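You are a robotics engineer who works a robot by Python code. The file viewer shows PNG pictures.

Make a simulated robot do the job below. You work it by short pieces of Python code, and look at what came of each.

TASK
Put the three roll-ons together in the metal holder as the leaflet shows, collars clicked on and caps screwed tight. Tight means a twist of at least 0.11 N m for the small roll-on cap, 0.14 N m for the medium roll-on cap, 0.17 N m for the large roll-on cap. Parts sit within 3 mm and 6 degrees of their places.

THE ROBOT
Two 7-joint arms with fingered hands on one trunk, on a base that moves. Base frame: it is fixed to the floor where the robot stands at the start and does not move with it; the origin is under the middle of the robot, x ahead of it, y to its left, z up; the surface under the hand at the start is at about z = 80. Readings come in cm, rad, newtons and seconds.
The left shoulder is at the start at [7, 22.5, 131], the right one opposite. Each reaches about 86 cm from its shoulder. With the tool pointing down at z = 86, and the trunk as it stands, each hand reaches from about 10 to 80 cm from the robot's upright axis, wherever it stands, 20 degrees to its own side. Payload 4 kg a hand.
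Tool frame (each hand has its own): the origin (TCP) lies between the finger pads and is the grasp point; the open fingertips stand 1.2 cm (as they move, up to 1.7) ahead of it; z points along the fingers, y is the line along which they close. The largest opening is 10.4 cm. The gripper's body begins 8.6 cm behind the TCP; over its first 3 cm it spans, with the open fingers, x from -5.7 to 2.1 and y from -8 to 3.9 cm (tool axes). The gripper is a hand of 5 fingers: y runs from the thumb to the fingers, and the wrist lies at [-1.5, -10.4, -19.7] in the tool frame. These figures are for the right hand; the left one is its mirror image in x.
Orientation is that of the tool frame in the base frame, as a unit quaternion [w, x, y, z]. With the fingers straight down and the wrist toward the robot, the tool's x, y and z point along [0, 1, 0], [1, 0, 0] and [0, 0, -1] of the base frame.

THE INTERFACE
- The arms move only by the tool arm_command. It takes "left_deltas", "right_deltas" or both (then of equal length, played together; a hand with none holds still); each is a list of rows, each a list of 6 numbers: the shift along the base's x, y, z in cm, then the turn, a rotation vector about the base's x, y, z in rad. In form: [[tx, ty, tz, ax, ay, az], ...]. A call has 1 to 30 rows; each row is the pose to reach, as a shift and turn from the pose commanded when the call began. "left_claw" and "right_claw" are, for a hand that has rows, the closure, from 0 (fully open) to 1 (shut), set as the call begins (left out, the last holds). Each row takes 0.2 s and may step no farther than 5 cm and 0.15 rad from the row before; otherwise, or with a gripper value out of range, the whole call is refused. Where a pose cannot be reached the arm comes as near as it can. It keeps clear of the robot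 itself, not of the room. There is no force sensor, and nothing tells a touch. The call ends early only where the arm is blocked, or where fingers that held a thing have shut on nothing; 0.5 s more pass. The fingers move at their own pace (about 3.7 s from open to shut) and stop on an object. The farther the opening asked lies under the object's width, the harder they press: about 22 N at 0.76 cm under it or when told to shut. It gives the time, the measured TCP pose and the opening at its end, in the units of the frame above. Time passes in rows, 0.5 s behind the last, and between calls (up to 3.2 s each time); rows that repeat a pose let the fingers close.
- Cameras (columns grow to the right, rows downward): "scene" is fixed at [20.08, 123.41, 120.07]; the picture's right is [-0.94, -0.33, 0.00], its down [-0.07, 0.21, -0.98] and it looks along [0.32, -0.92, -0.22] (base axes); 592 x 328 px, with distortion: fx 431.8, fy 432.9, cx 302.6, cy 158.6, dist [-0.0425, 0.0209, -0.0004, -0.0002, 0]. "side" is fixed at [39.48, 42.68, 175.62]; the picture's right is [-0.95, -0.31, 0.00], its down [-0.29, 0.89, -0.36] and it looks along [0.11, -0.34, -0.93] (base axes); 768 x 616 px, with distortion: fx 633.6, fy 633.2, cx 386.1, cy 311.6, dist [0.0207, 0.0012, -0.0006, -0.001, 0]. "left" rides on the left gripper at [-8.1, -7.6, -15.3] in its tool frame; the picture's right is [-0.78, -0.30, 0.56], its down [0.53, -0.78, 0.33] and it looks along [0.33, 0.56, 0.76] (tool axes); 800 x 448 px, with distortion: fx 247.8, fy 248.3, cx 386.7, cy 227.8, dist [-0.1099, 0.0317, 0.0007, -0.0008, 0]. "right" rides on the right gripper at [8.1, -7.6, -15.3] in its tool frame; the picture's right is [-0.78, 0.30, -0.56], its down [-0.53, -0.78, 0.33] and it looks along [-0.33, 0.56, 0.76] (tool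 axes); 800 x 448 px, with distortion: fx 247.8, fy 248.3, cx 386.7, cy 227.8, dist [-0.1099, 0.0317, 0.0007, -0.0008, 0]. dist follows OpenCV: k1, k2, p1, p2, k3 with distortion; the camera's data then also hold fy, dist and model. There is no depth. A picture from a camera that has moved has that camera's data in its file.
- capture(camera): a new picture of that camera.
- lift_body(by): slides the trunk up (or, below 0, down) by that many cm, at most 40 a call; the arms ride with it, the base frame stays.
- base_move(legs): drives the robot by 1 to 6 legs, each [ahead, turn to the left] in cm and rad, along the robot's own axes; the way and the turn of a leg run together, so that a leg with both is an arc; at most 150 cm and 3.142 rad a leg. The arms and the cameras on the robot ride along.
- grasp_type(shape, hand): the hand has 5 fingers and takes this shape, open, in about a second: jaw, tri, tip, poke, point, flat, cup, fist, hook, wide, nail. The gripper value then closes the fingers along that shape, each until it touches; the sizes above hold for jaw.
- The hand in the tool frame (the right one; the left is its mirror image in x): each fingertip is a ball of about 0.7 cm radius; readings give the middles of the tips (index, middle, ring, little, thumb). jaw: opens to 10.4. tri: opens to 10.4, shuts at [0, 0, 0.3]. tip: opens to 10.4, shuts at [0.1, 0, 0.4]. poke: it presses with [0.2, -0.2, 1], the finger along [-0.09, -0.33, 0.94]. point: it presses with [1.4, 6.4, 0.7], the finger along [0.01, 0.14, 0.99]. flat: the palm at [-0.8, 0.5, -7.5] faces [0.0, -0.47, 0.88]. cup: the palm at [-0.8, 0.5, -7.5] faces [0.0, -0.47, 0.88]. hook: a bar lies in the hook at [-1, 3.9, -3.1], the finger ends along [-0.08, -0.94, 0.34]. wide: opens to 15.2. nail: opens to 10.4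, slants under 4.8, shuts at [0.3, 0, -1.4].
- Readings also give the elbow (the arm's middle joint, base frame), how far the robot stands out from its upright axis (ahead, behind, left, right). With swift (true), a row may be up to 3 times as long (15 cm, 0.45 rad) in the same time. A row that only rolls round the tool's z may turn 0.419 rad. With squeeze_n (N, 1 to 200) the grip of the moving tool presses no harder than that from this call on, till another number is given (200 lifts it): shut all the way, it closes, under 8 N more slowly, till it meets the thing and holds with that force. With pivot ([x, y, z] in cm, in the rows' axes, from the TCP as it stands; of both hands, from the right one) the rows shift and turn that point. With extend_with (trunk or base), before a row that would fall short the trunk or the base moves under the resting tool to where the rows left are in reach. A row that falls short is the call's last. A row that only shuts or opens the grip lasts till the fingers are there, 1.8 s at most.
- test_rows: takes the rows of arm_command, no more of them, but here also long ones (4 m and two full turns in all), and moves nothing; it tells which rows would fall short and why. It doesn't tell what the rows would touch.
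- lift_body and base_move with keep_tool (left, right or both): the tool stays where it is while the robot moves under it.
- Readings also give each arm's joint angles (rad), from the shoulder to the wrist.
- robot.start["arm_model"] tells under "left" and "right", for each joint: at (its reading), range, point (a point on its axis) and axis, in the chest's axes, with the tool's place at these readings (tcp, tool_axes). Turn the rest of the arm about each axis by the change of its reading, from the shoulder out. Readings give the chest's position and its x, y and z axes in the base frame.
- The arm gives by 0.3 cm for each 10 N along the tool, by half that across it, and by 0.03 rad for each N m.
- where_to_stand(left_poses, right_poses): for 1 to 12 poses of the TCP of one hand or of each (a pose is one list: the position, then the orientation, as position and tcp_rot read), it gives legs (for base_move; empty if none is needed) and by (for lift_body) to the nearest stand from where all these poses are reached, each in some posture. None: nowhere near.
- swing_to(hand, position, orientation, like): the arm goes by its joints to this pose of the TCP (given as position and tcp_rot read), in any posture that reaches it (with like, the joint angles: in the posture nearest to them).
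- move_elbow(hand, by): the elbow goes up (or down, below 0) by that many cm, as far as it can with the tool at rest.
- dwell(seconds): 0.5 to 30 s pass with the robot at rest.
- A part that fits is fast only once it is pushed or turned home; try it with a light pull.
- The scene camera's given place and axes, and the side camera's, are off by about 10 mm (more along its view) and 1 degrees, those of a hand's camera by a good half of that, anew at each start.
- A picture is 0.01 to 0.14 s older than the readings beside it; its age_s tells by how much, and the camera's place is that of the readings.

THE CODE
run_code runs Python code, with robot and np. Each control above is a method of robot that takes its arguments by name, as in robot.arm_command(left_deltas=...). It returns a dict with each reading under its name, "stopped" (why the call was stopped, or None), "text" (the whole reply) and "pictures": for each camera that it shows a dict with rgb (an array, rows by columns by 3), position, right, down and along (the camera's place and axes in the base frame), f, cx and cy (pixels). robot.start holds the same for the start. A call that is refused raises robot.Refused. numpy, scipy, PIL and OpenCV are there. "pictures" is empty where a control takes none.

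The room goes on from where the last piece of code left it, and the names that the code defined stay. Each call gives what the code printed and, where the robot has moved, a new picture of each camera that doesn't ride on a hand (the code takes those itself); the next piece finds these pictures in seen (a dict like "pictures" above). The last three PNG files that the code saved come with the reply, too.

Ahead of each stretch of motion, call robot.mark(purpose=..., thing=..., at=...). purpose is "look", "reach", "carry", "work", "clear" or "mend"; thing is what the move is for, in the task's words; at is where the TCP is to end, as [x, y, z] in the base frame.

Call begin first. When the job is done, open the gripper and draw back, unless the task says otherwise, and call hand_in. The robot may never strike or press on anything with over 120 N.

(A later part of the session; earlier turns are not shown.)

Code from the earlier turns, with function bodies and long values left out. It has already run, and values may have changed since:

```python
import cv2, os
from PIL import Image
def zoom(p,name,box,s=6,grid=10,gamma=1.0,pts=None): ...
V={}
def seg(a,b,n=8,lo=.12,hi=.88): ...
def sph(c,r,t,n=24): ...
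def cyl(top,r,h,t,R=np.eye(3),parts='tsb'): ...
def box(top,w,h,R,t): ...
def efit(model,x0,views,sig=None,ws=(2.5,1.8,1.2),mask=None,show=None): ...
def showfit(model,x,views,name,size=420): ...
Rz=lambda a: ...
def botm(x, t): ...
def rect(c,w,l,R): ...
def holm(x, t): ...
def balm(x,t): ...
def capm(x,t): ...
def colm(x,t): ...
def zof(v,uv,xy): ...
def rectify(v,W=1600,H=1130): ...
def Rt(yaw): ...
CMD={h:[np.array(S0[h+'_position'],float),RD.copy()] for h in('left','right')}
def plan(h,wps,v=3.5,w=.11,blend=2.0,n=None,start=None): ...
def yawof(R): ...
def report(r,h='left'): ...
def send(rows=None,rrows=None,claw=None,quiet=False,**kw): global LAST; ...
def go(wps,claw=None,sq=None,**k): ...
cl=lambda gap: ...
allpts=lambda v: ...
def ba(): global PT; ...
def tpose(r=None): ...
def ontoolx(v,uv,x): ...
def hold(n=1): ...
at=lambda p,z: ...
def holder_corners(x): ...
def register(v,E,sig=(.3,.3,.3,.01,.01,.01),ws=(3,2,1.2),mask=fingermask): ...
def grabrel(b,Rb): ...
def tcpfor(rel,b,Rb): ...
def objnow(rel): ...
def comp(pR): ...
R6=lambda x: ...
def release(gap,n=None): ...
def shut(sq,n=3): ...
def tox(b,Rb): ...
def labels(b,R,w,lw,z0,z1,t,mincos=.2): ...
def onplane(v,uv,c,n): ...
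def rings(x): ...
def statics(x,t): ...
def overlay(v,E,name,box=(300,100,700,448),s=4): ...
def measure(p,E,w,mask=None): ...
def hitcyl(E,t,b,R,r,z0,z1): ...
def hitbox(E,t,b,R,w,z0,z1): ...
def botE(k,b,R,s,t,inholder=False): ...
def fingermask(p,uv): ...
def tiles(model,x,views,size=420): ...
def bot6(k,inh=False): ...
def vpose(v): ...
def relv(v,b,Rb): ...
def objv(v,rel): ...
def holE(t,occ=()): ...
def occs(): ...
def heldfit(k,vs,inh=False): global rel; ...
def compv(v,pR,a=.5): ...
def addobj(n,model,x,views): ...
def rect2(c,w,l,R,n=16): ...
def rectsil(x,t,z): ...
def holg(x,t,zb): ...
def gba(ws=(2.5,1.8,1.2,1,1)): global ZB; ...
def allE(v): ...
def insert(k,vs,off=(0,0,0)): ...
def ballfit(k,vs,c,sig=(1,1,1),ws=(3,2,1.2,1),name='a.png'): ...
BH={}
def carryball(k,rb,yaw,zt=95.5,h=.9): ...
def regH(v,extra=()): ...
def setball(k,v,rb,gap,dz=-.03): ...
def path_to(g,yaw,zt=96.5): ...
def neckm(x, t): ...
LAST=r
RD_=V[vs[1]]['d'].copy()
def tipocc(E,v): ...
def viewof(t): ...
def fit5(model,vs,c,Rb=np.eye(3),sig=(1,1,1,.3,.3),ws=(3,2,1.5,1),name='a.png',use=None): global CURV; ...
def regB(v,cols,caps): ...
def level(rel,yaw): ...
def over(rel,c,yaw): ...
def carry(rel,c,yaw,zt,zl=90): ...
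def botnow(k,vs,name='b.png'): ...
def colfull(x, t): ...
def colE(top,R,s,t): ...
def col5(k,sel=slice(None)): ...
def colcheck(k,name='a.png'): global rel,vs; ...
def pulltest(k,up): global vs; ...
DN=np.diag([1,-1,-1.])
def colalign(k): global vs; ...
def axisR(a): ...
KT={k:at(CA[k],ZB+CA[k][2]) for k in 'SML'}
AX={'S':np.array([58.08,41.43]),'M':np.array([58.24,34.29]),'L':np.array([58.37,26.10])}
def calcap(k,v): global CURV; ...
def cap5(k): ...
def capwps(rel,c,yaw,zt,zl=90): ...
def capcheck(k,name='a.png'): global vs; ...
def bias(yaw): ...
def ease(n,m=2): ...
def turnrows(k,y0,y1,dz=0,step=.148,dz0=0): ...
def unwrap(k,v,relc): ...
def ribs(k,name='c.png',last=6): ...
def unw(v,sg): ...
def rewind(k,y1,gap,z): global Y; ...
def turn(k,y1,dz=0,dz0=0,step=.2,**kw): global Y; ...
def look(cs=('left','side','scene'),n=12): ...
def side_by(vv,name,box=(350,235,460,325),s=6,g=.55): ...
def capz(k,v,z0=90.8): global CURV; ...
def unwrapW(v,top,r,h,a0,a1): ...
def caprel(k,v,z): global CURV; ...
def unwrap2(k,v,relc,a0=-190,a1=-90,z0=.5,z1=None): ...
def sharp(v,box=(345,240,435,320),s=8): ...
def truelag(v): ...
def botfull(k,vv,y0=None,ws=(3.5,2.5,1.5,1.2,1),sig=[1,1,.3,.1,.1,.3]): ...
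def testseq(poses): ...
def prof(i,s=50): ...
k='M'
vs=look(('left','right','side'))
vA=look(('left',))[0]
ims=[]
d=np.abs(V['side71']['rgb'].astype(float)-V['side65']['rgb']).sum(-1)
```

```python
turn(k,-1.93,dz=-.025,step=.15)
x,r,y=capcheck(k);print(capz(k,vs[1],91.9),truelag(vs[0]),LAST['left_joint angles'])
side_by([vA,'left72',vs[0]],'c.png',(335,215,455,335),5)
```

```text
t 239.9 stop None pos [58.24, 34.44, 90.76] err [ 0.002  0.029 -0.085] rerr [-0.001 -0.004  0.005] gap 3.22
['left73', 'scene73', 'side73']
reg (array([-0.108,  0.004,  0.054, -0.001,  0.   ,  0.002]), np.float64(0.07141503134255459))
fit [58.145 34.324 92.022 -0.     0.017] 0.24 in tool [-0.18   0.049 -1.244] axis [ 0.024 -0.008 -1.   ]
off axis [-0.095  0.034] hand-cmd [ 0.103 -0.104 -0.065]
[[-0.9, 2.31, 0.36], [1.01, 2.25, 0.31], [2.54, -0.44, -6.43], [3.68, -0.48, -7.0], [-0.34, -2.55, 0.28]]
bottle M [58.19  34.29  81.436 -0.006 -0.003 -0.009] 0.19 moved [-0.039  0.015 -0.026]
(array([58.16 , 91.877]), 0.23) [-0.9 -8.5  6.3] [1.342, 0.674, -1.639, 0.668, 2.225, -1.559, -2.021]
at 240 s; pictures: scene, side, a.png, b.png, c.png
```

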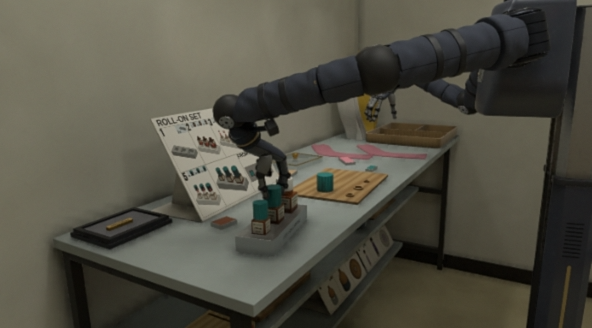

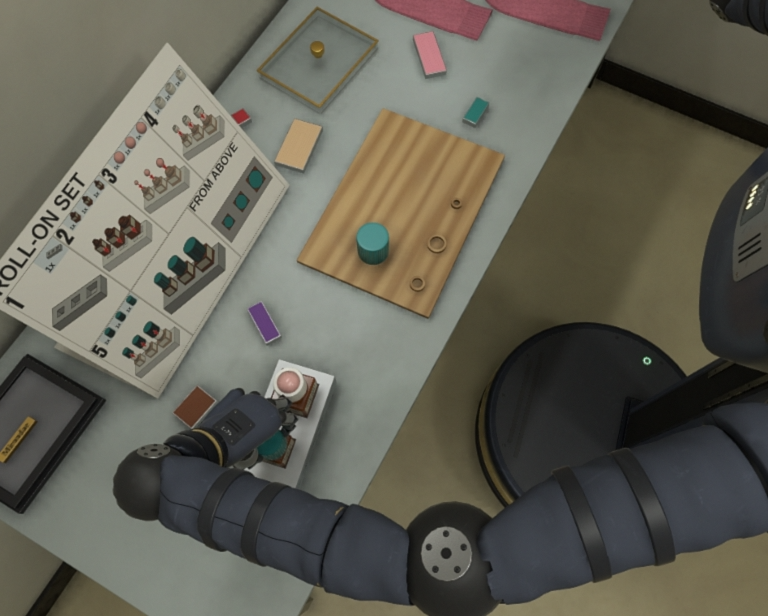

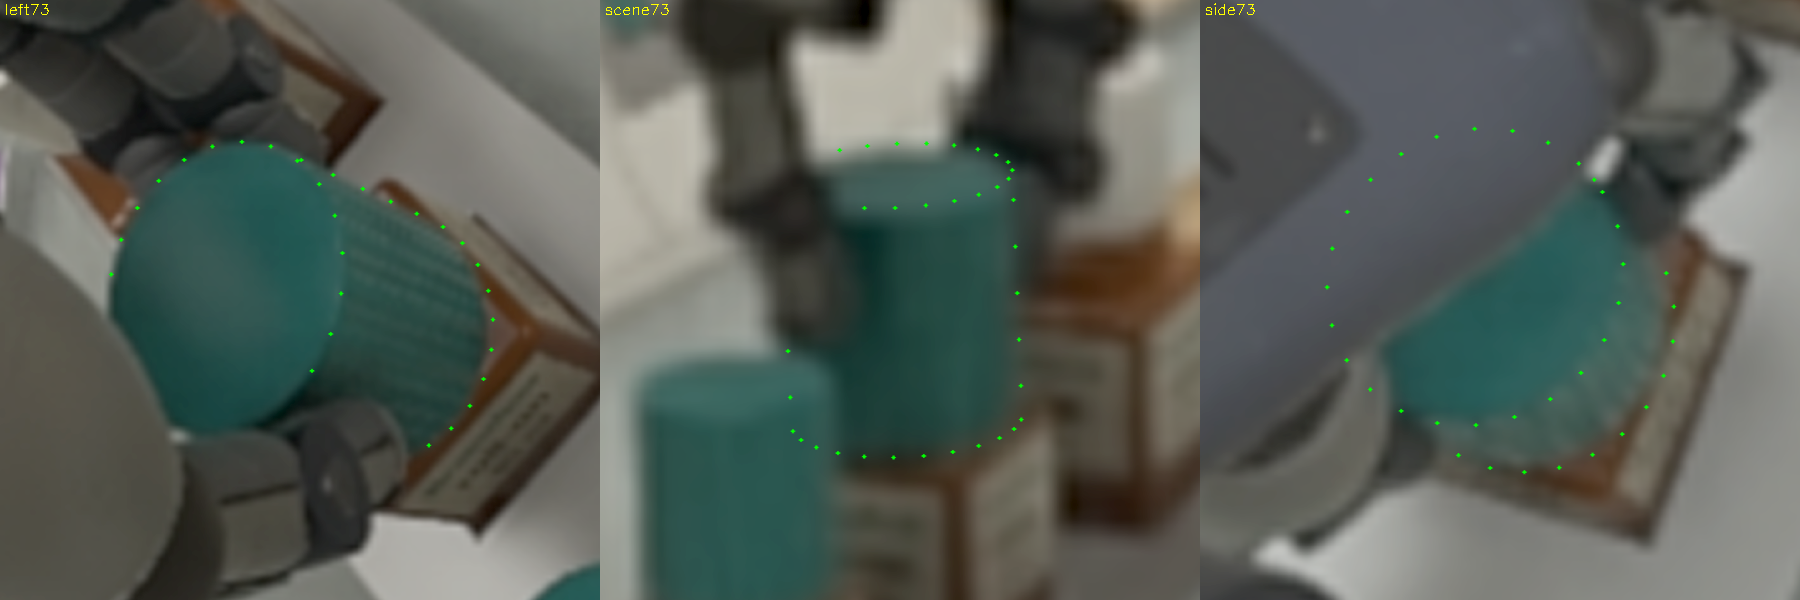

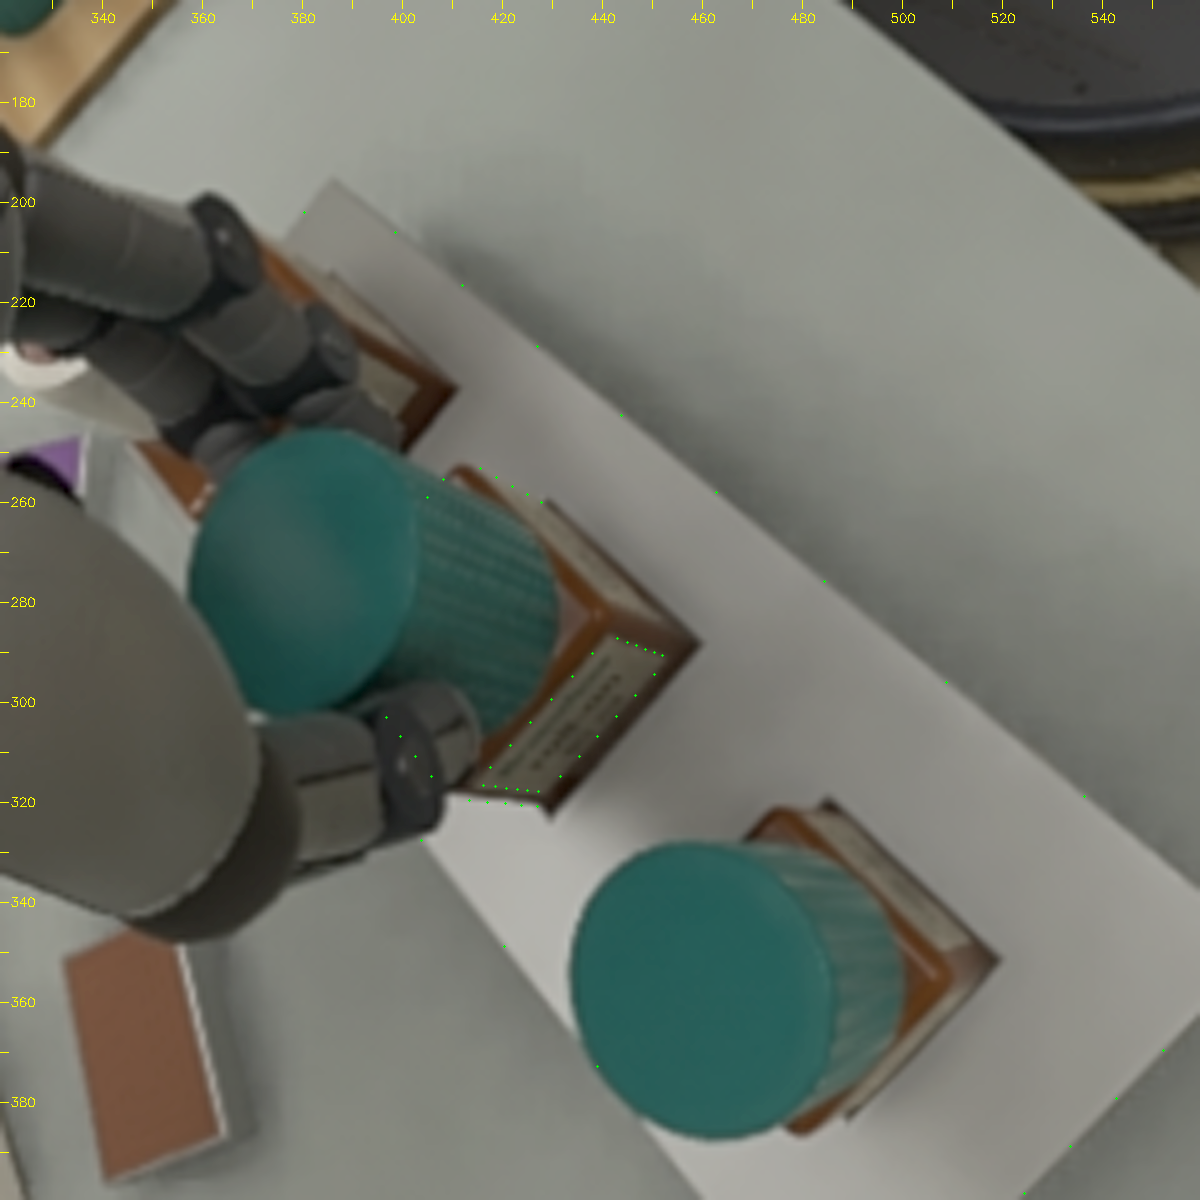

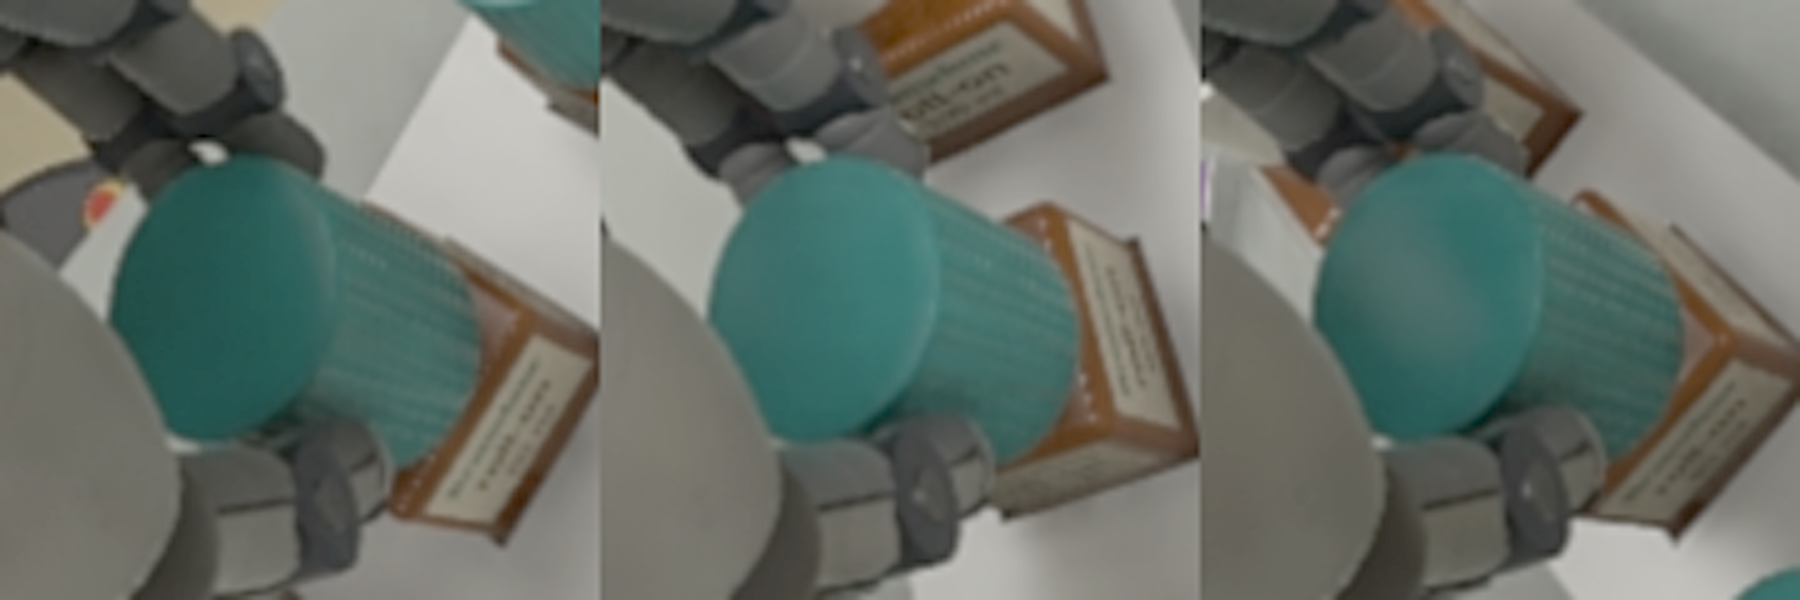

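```python
turn(k,-2.3,dz=0,step=.11)
x,r,y=capcheck(k);print(capz(k,vs[1],91.9),truelag(vs[0]),LAST['left_joint angles'])
side_by(['left72','left73',vs[0]],'c.png',(335,215,455,335),5)
def ribcmp(k,vv,z,name='b.png'):
    ims=[]
    for v in vv:
        rr,x,e=caprel(k,v,z);print(v,rr[0],x,e,truelag(v))
        im=unwrap2(k,v,rr);ims.append(np.clip(128+1800*cv2.GaussianBlur(im,(0,0),sigmaX=1,sigmaY=4),0,255).astype(np.uint8))
    Image.fromarray(cv2.resize(np.vstack([np.vstack([i,0*i[:2]]) for i in ims]),None,fx=3,fy=2.2)).save(name)
ribcmp(k,['left70','left71','left72','left73',vs[0]],91.9)
```

```text
t 241.4 stop None pos [58.25, 34.42, 90.75] err [-0.005 -0.009 -0.095] rerr [ 0.    -0.004  0.01 ] gap 3.24
['left74', 'scene74', 'side74']
reg (array([-0.187,  0.026, -0.041, -0.001, -0.   ,  0.   ]), np.float64(0.052494761978769))
fit [58.21  34.319 92.038 -0.014  0.009] 0.22 in tool [-0.18   0.079 -1.169] axis [ 0.005 -0.017 -1.   ]
off axis [-0.03   0.029] hand-cmd [ 0.149 -0.174  0.025]
[[-0.75, 2.31, 0.43], [0.89, 2.2, 0.33], [2.54, -0.44, -6.43], [3.68, -0.48, -7.0], [-0.41, -2.55, 0.33]]
bottle M [58.183 34.27  81.437 -0.006 -0.003 -0.02 ] 0.27 moved [-0.046 -0.005 -0.038]
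(array([58.136, 91.865]), 0.23) [-4.3 -5.8 11.5] [1.347, 0.466, -1.663, 0.346, 2.11, -1.805, -2.421]
left70 [-0.057  0.245 -0.979] [58.092 34.447 91.911  0.002  0.   ] 0.53 [1.5 1.8 2.9]
left71 [-0.125  0.035 -1.2  ] [58.136 34.231 92.067 -0.    -0.   ] 0.18 [ 1.1 -4.2  4.1]
left72 [-0.125  0.089 -1.222] [58.141 34.3   91.896  0.001 -0.001] 0.24 [-1.1 -5.6  0.1]
left73 [-0.138  0.119 -1.129] [58.161 34.244 91.907  0.001  0.013] 0.35 [-0.9 -8.5  6.3]
left74 [-0.143  0.163 -1.036] [58.184 34.23  91.905 -0.004  0.001] 0.28 [-4.3 -5.8 11.5]
at 241 s; pictures: scene, side, a.png, c.png, b.png
```

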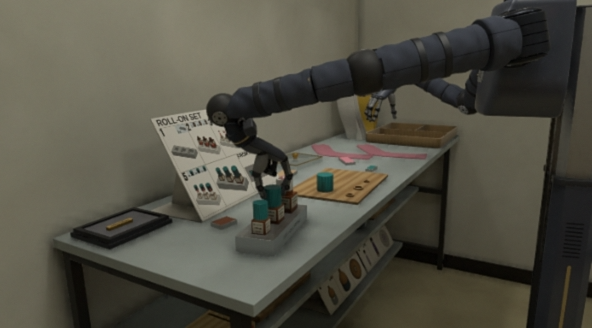

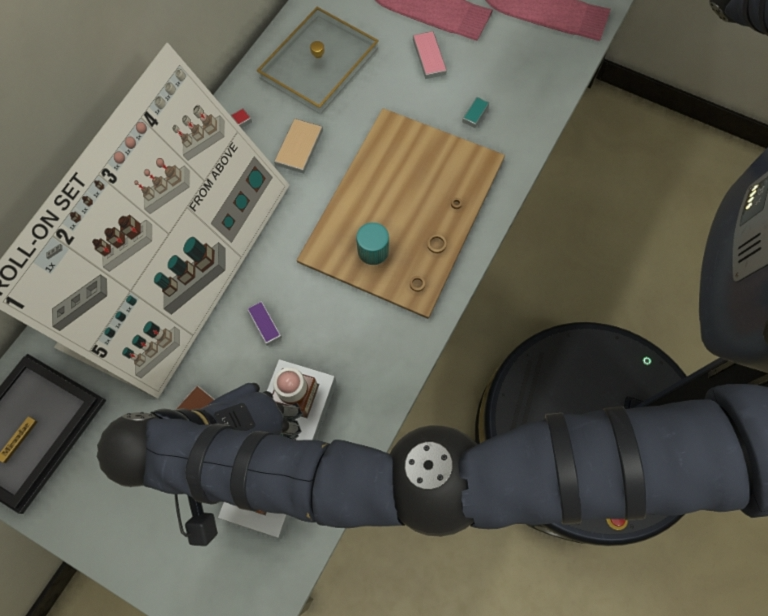

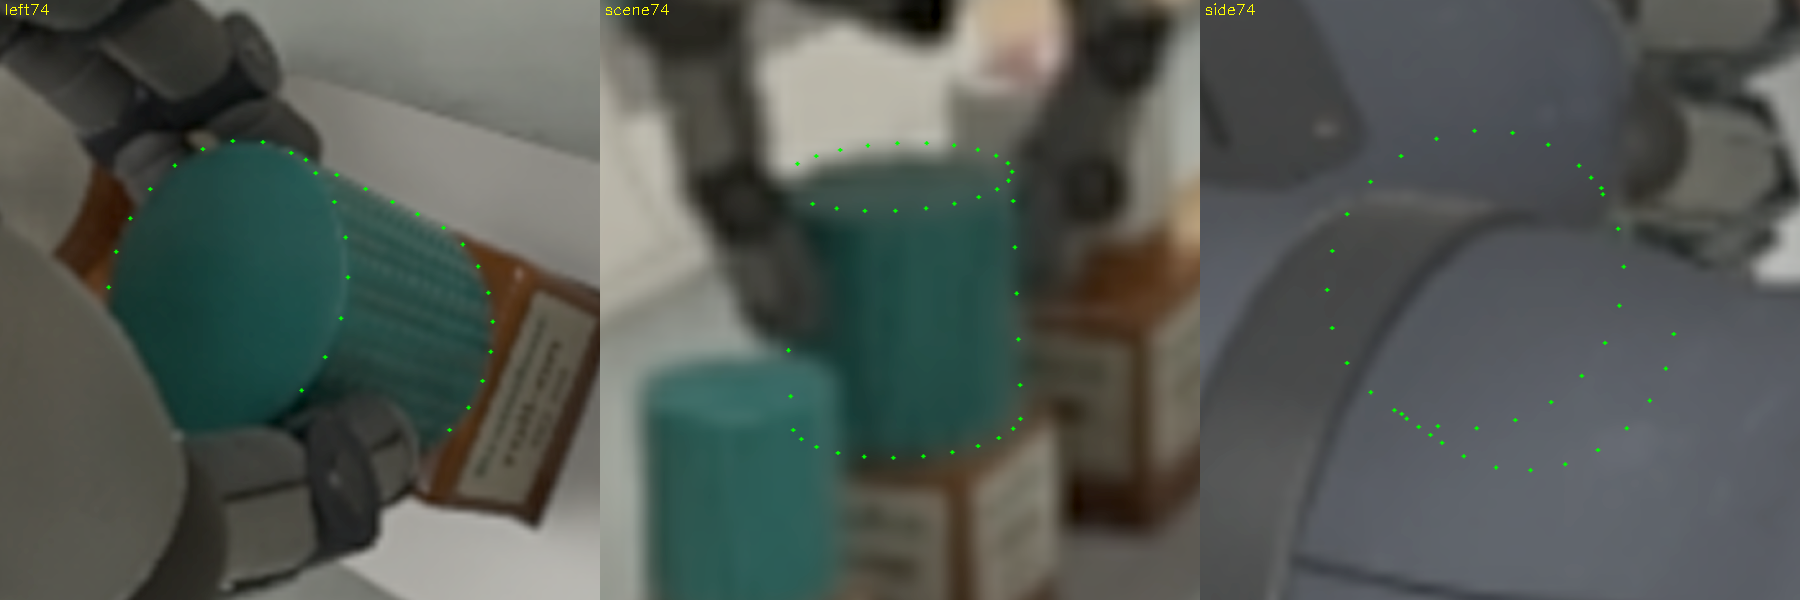

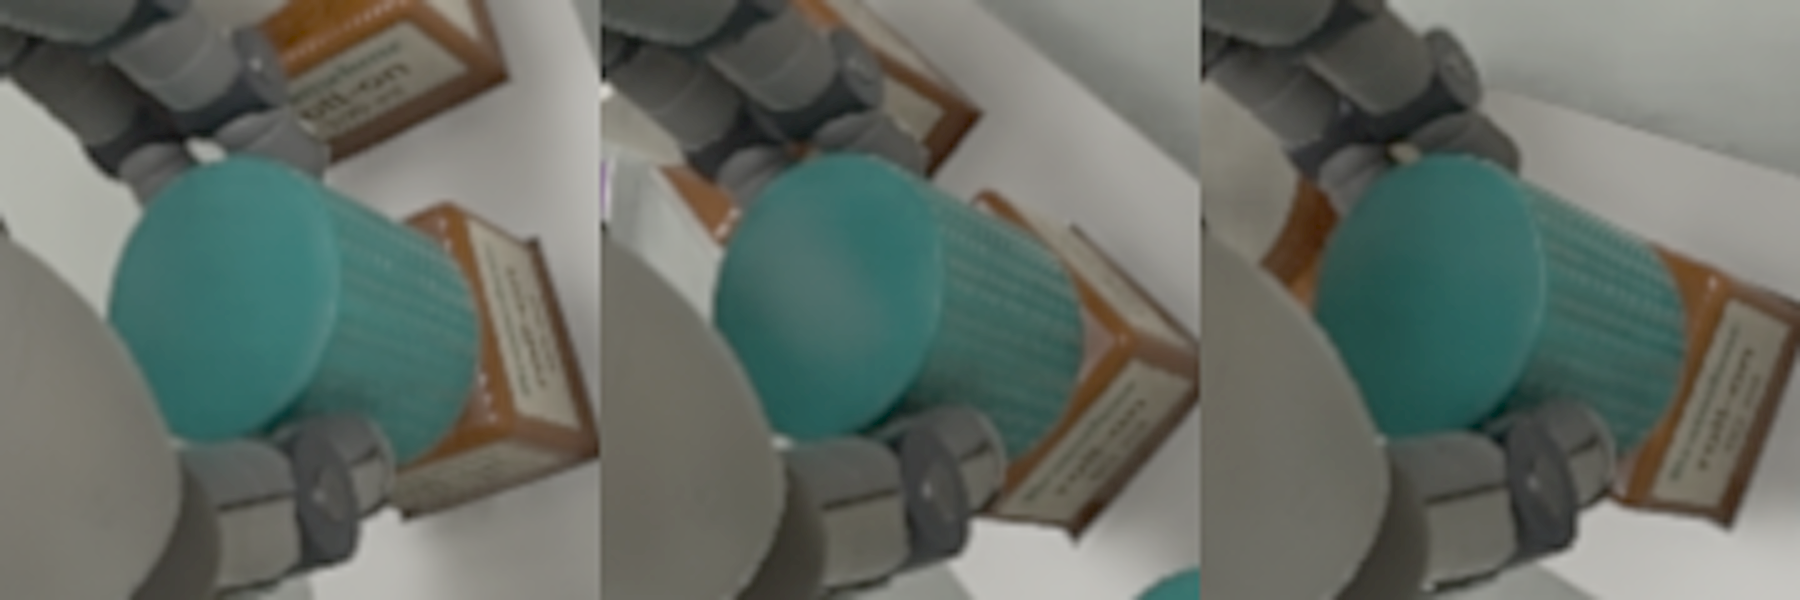

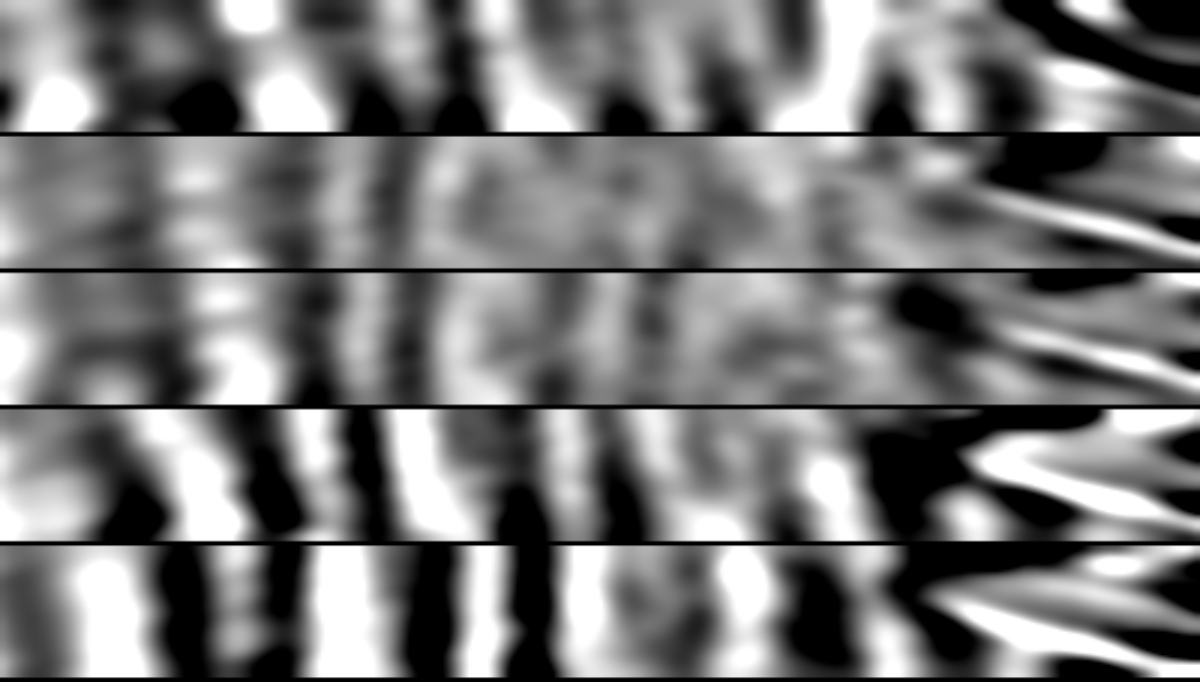

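```python
robot.mark(purpose='clear',thing='medium roll-on cap',at=CMD['left'][0].tolist())
release(5.4)
x,r,y=capcheck(k);print(truelag(vs[0]),truelag('left74'),capz(k,vs[1],91.9))
y0=np.array(BH[k]);y0[5]=-.02
for vv in (vs[:1],vs[:2]): y=botfull(k,vv,y0,sig=[1,1,.1,.02,.02,.3])
showfit(lambda x,t:bot6(k,True)(x,t)[:-24],y,vs,'b.png',600)
```

```text
t 242.9 stop None pos [58.25, 34.32, 90.81] err [-0.005 -0.109 -0.035] rerr [-0.001 -0.002 -0.001] gap 5.34
['left75', 'scene75', 'side75']
reg (array([-0.216, -0.011,  0.123,  0.001, -0.001,  0.001]), np.float64(0.06965957969291589))
fit [58.198 34.304 92.019 -0.003  0.005] 0.26 in tool [-0.153  0.022 -1.142] axis [ 0.008 -0.006 -1.   ]
off axis [-0.042  0.014] hand-cmd [ 0.078 -0.215  0.033]
[[-0.81, 3.26, 0.46], [0.82, 3.45, 0.37], [2.48, -0.59, -5.78], [3.64, -0.93, -6.29], [-0.11, -3.5, 0.42]]
bottle M [58.191 34.266 81.437 -0.006 -0.003 -0.014] 0.21 moved [-0.038 -0.009 -0.031]
[-3.8 -5.2 -0.3] [-4.3 -5.8 11.5] (array([58.155, 91.847]), 0.22)
bottle M [57.969 34.889 81.771  0.066  0.031 -0.039] 0.37 yaw deg -3.4
bottle M [58.212 34.292 81.528 -0.009 -0.009 -0.02 ] 0.14 yaw deg -2.2
at 243 s; pictures: scene, side, a.png, b.png
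```

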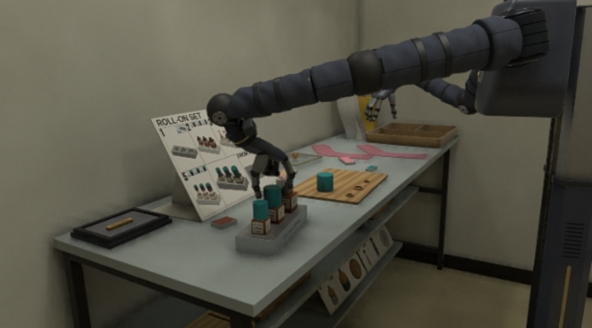

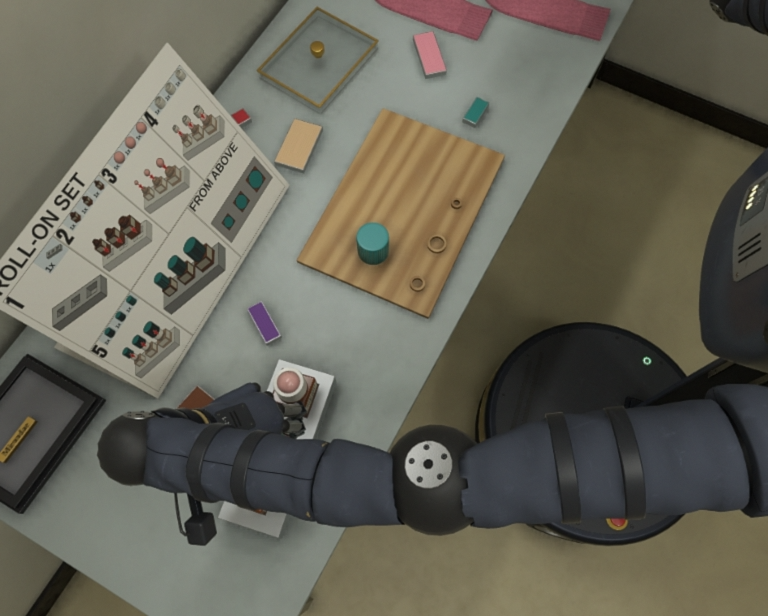

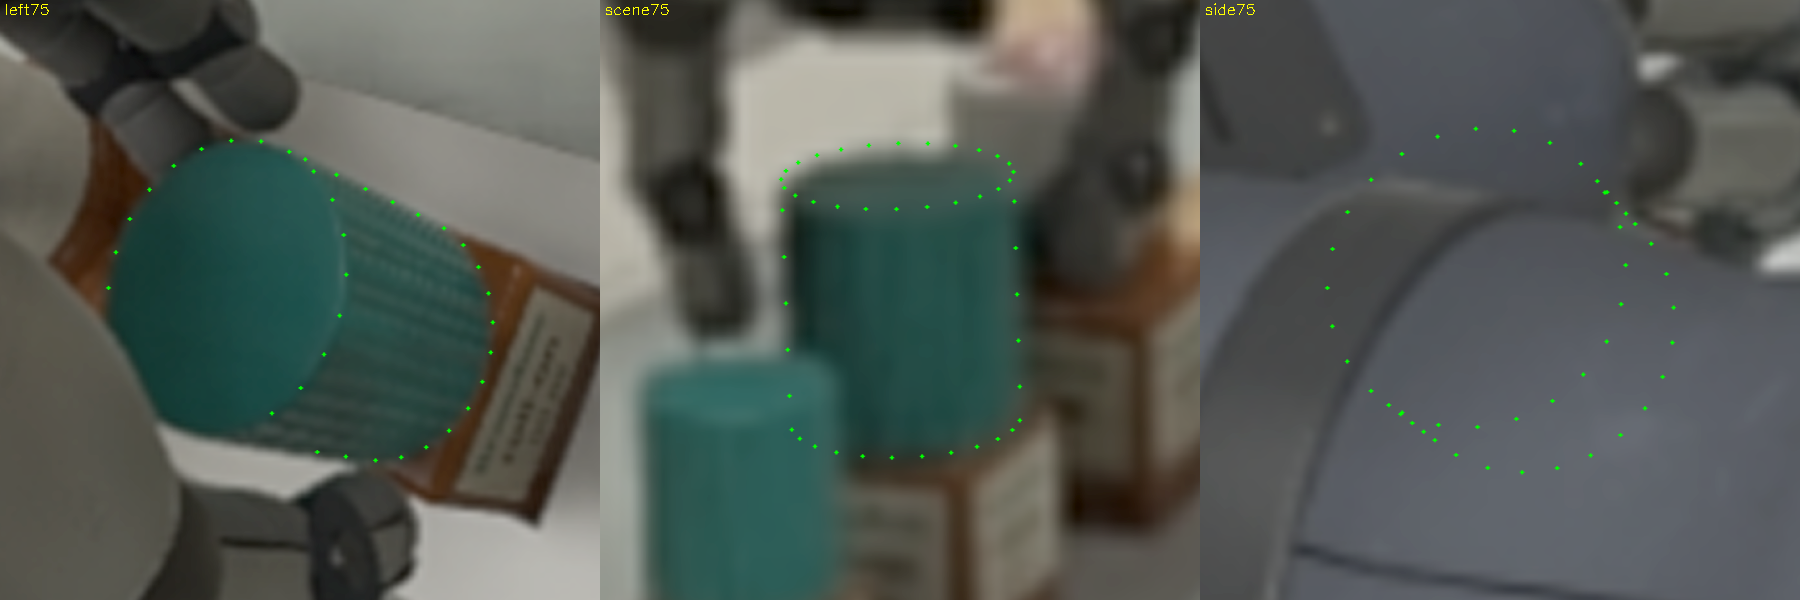

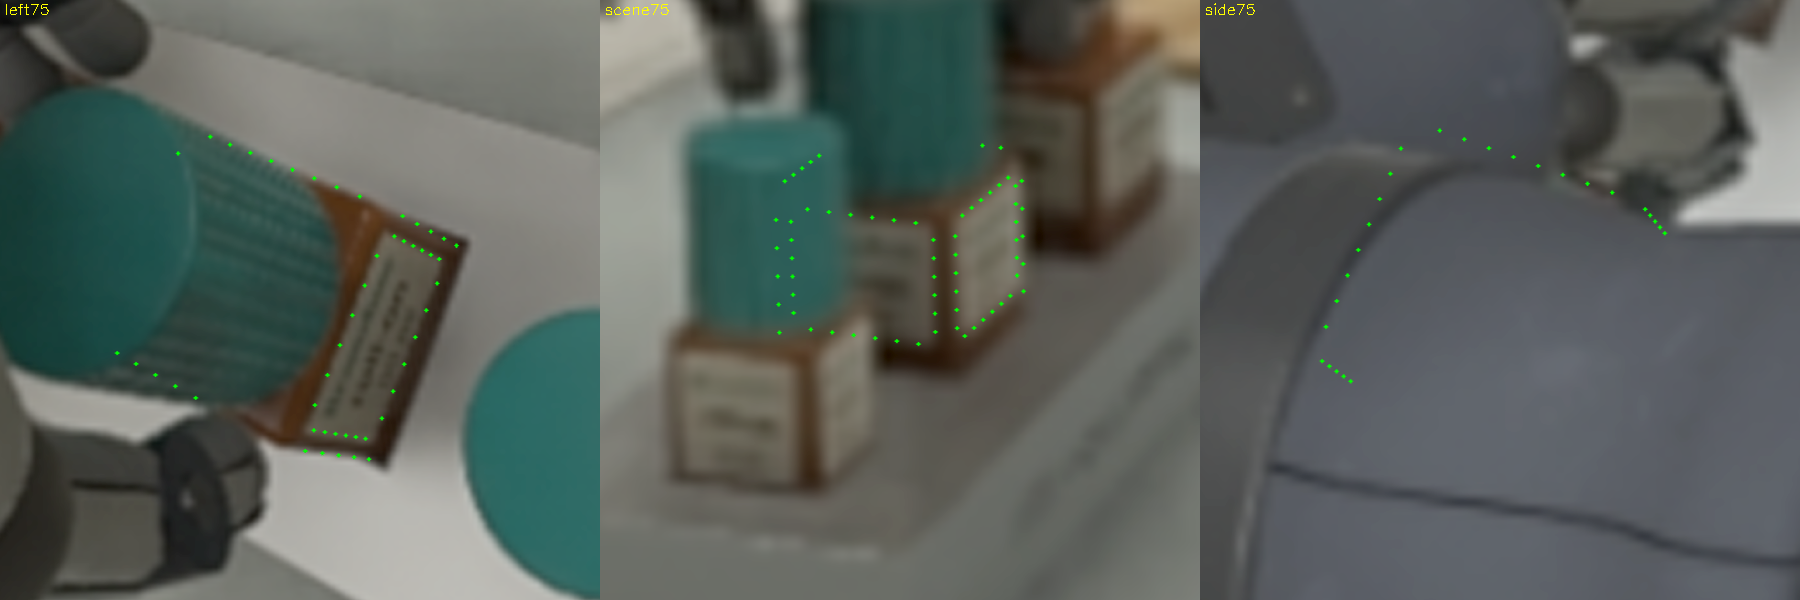

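```python
k='L';yc=0.;g=KT[k]+Rt(yc)@[0,0,1.0]
p=CMD['left'][0];y0_=yawof(CMD['left'][1]);print(y0_)
w=[(at(p,94),y0_,1.8),(at(p+[0,-1,0],97),y0_+.2,2.5),([57,17,97.5],-1.15),(at(g,g[2]+8),yc-.3),(at(g,g[2]+3),yc,2.),(g,yc,1.3)]
rows=plan('left',w,v=3.8,w=.13);print(len(rows),(rows[:,:3]+p).round(1))
robot.mark(purpose='reach',thing='large roll-on cap',at=g.tolist())
go(w,v=3.8,w=.13,claw=cl(6.7))
vs=look(('left','right','side','scene'));V[vs[1]]['d']=RD_;print(regB(vs[0],'',''));calcap(k,vs[0])
x,r=fit5(cap5(k),vs[:3],KT[k],use=vs[:1]);print(LAST['left_fingertips'])
```

```text
-2.3000000000000003
24 [[58.3 34.4 91.3]
 [58.3 34.4 92.8]
 [58.3 34.2 94.6]
 [58.2 33.4 96.3]
 [58.1 31.7 97. ]
 [58.  29.5 97.1]
 [57.8 27.3 97.2]
 [57.6 25.1 97.3]
 [57.4 22.8 97.3]
 [57.3 20.6 97.4]
 [57.1 18.4 97.4]
 [56.9 15.9 97.2]
 [56.7 13.2 96.6]
 [56.5 10.4 95.9]
 [56.3  7.6 95.2]
 [56.1  4.8 94.6]
 [55.9  2.  93.9]
 [55.8 -0.4 93.1]
 [55.7 -1.3 91.5]
 [55.7 -1.4 89.6]
 [55.7 -1.4 87.9]
 [55.7 -1.4 86.5]
 [55.7 -1.4 85.4]
 [55.7 -1.4 85.1]]
t 248.0 stop None pos [55.64, -1.62, 85.06] err [-0.064 -0.232 -0.028] rerr [-0.001  0.004 -0.004] gap 6.61
['left76', 'right76', 'side76', 'scene76']
(array([-0.022,  0.087, -0.074, -0.   , -0.   ,  0.   ]), np.float64(0.07505671565414973))
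calcap [55.735 -1.366  2.555  5.234] 0.24 [ 0.164  0.176 -0.988]
fit [55.733 -1.358 86.088 -0.006 -0.002] 0.23 in tool [ 0.172  0.173 -0.987] axis [ 0.007 -0.003 -1.   ]
[[-0.91, 3.98, 0.44], [0.92, 3.98, 0.39], [2.5, -0.74, -5.49], [3.64, -0.78, -6.15], [-0.03, -4.19, 0.26]]
at 248 s; pictures: scene, side, a.png
```

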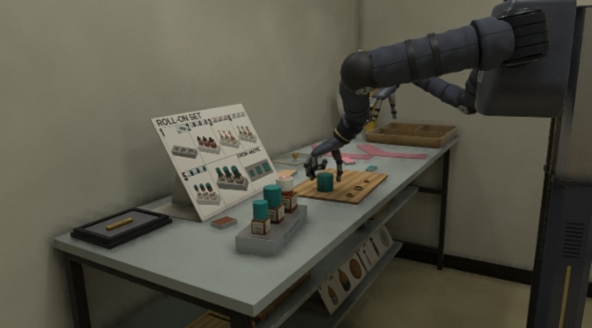

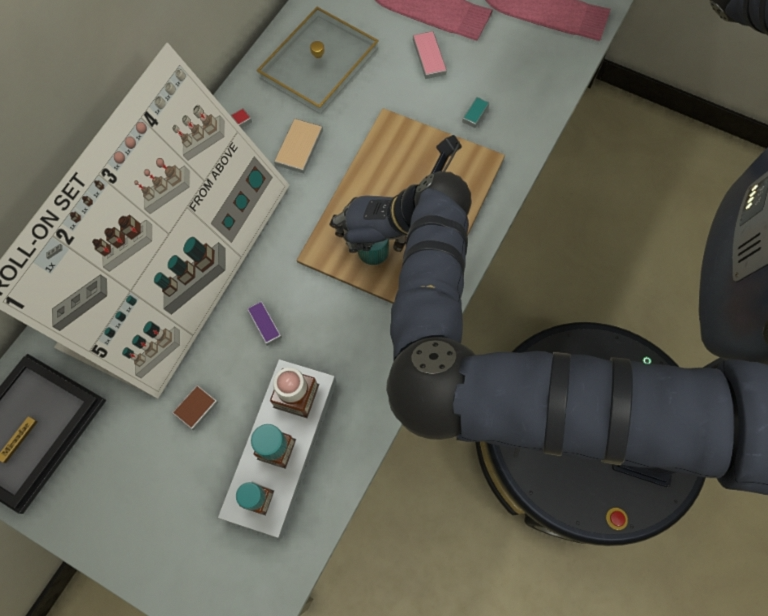

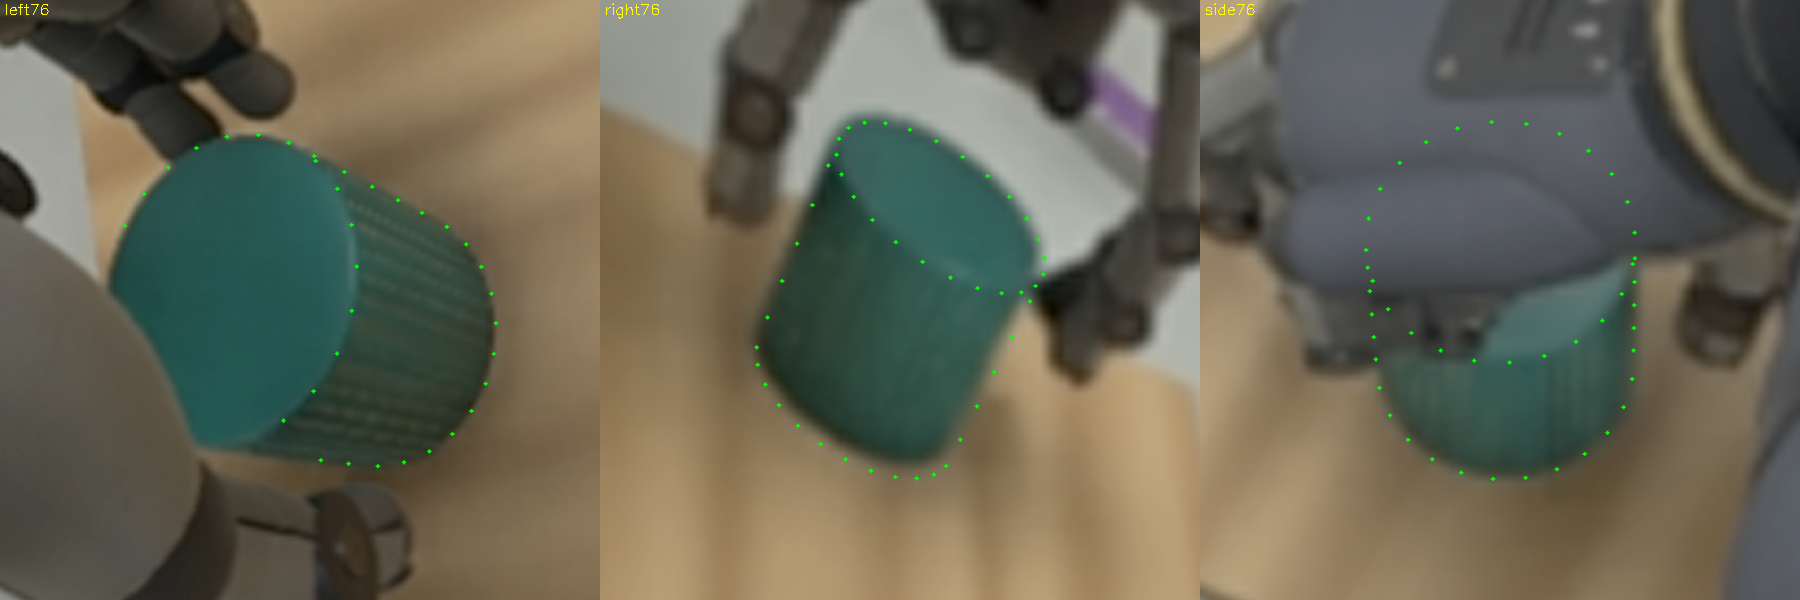

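```python
y0=np.array(BH['M']);y0[5]=-.02;y=botfull('M',['side76','scene76'],y0,sig=[1,1,.1,.005,.005,.3]);print(capz('M','scene76',91.85))
showfit(lambda x,t:bot6('M',True)(x,t)[:-24],y,['side76','scene76'],'b.png',600)
shut(14,0)
vs=look(('left','right','side'));V[vs[1]]['d']=RD_;print(regB(vs[0],'',''))
x,r=fit5(cap5(k),vs,KT[k],use=vs[:1])
```

```text
bottle M [58.239 34.207 81.451 -0.004 -0.003 -0.017] 0.14 yaw deg -2.1
(array([58.26 , 91.822]), 0.19)
t 249.7 stop None pos [55.65, -1.59, 85.1] err [-0.054 -0.202  0.012] rerr [ 0.     0.003 -0.003] gap 4.31
[[-0.86, 2.71, 0.4], [0.91, 2.77, 0.51], [2.53, -0.72, -6.03], [3.63, -0.76, -6.71], [0.06, -3.06, 0.31]]
['left77', 'right77', 'side77']
(array([-0.017,  0.096, -0.079,  0.   , -0.001, -0.   ]), np.float64(0.07433161782400066))
fit [55.688 -1.341 86.059  0.005  0.006] 0.23 in tool [ 0.167  0.112 -0.926] axis [-0.005  0.006 -1.   ]
at 250 s; pictures: scene, side, b.png, a.png
```

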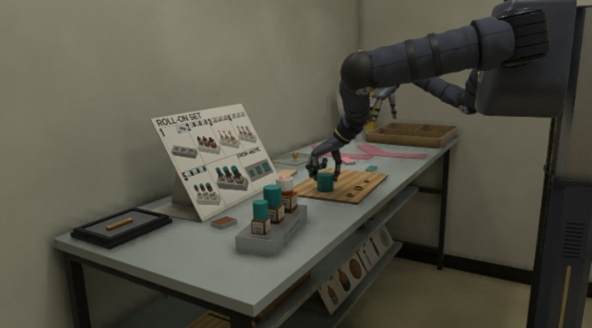

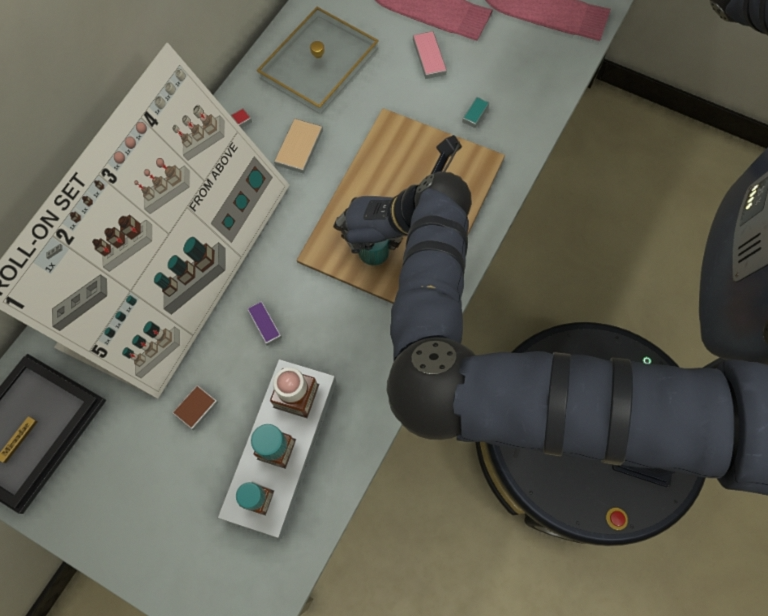

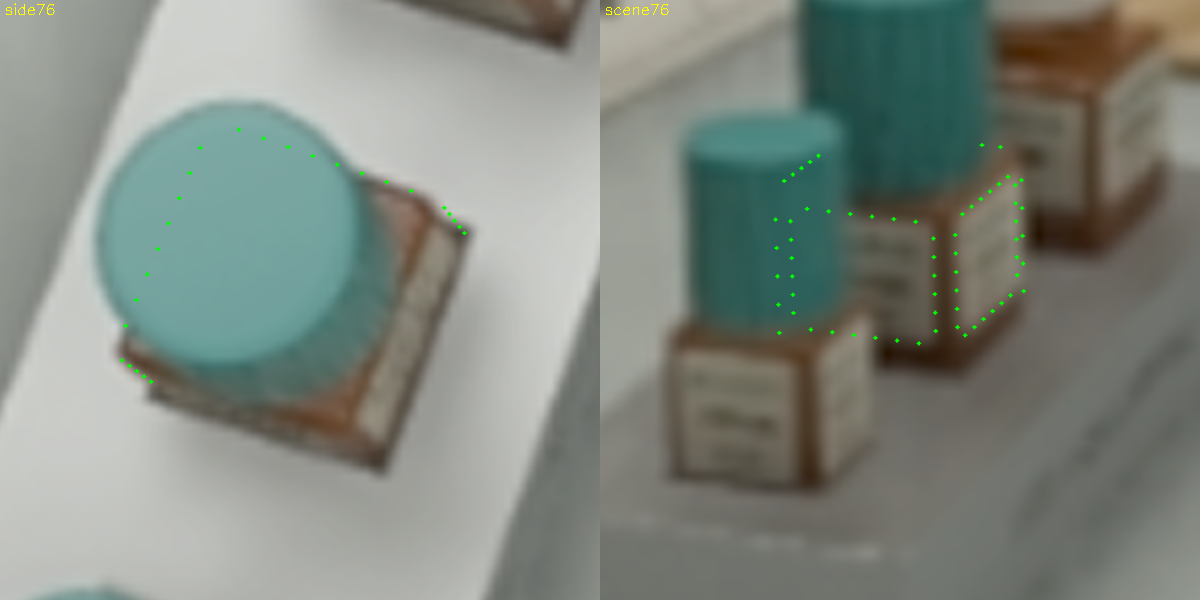

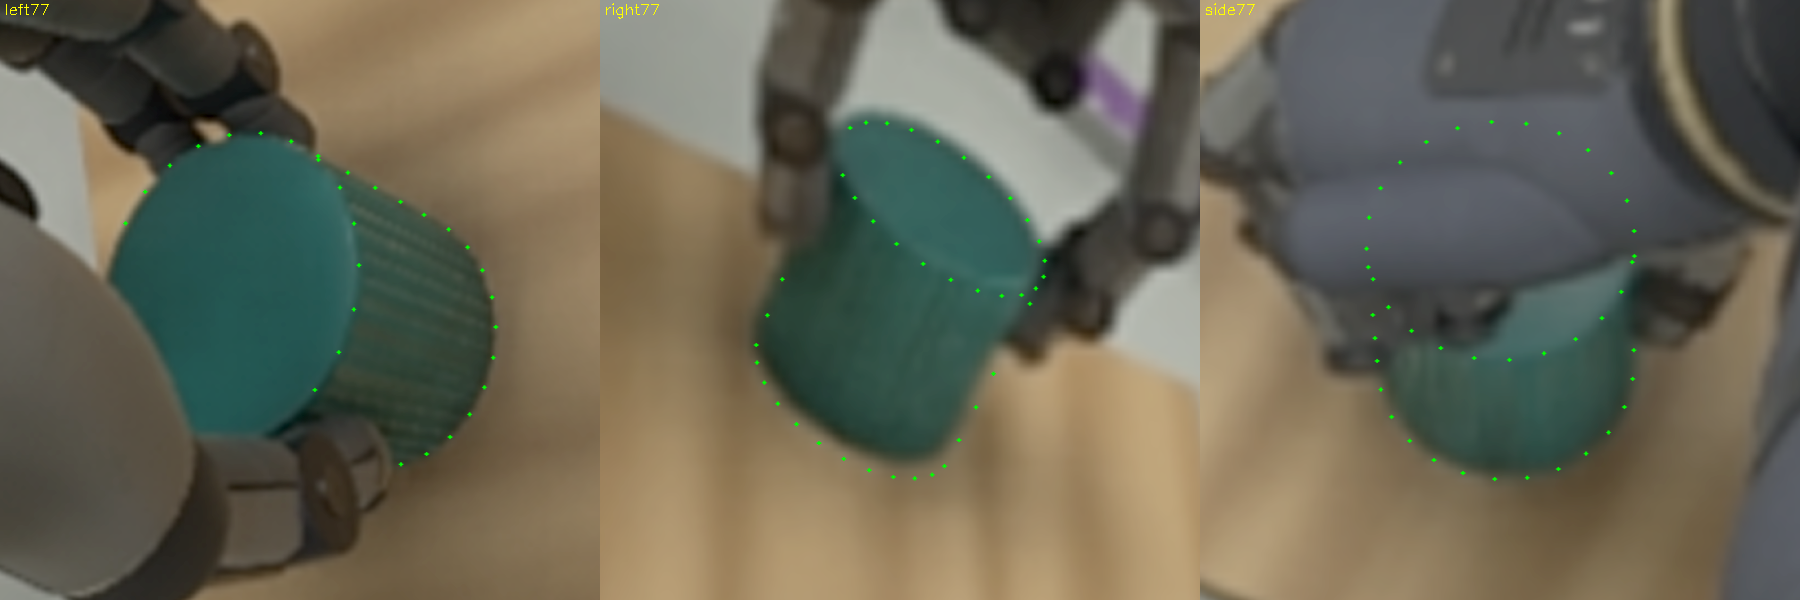

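```python
rel=(np.array([.15,.09,-.95]),DN);Y=2.55;c=at(AX[k],98.25)
w=capwps(rel,c,Y,99.8,zl=88.5);b=np.array([.05,-.23,0]);w[-1]=(w[-1][0]-b,)+w[-1][1:];w[-2]=(w[-2][0]-b,)+w[-2][1:];w[1]=(at(w[1][0],98),w[1][1])
rows=plan('left',w,v=3.8,w=.135);print(len(rows),(rows[:,:3]+CMD['left'][0]).round(1)[::2],np.linalg.norm(np.diff(rows[:,3:],axis=0),axis=1).max())
robot.mark(purpose='carry',thing='large roll-on cap',at=over(rel,at(AX[k],93.45),Y)[0].tolist())
go(w,v=3.8,w=.135);print(LAST['left_joint angles'])
x,r,y=capcheck(k);side_by(['left77',vs[0]],'c.png',(335,215,455,335),7)
```

```text
22 [[55.7 -1.4 85.8]
 [55.8 -0.2 89.3]
 [56.2  3.1 91.7]
 [56.5  6.4 94. ]
 [56.9  9.7 96.4]
 [57.2 13.1 98.1]
 [57.5 16.5 98.6]
 [57.9 19.8 99. ]
 [58.2 23.2 99.4]
 [58.5 26.1 99.4]
 [58.5 26.4 97.6]] 0.13567732284297818
t 254.6 stop None pos [58.4, 26.18, 97.29] err [-0.078 -0.224 -0.01 ] rerr [0.002 0.001 0.002] gap 4.28
[1.646, 0.302, -2.117, 0.852, 1.904, -1.878, 3.009]
['left78', 'scene78', 'side78']
reg (array([-0.048,  0.124, -0.138, -0.   , -0.   ,  0.002]), np.float64(0.07647623182248123))
fit [58.482 25.915 98.35  -0.     0.015] 0.22 in tool [ 0.083 -0.05  -1.075] axis [-0.006 -0.013 -1.   ]
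off axis [ 0.112 -0.185] hand-cmd [ 0.008 -0.395 -0.026]
[[-0.86, 2.6, 0.4], [0.91, 2.77, 0.51], [2.53, -0.48, -6.62], [3.76, -0.62, -7.08], [0.06, -3.06, 0.31]]
bottle L [58.421 26.105 81.324 -0.004  0.003  0.016] 0.37 moved [ 0.029  0.076 -0.016]
at 255 s; pictures: scene, side, a.png, b.png, c.png
```

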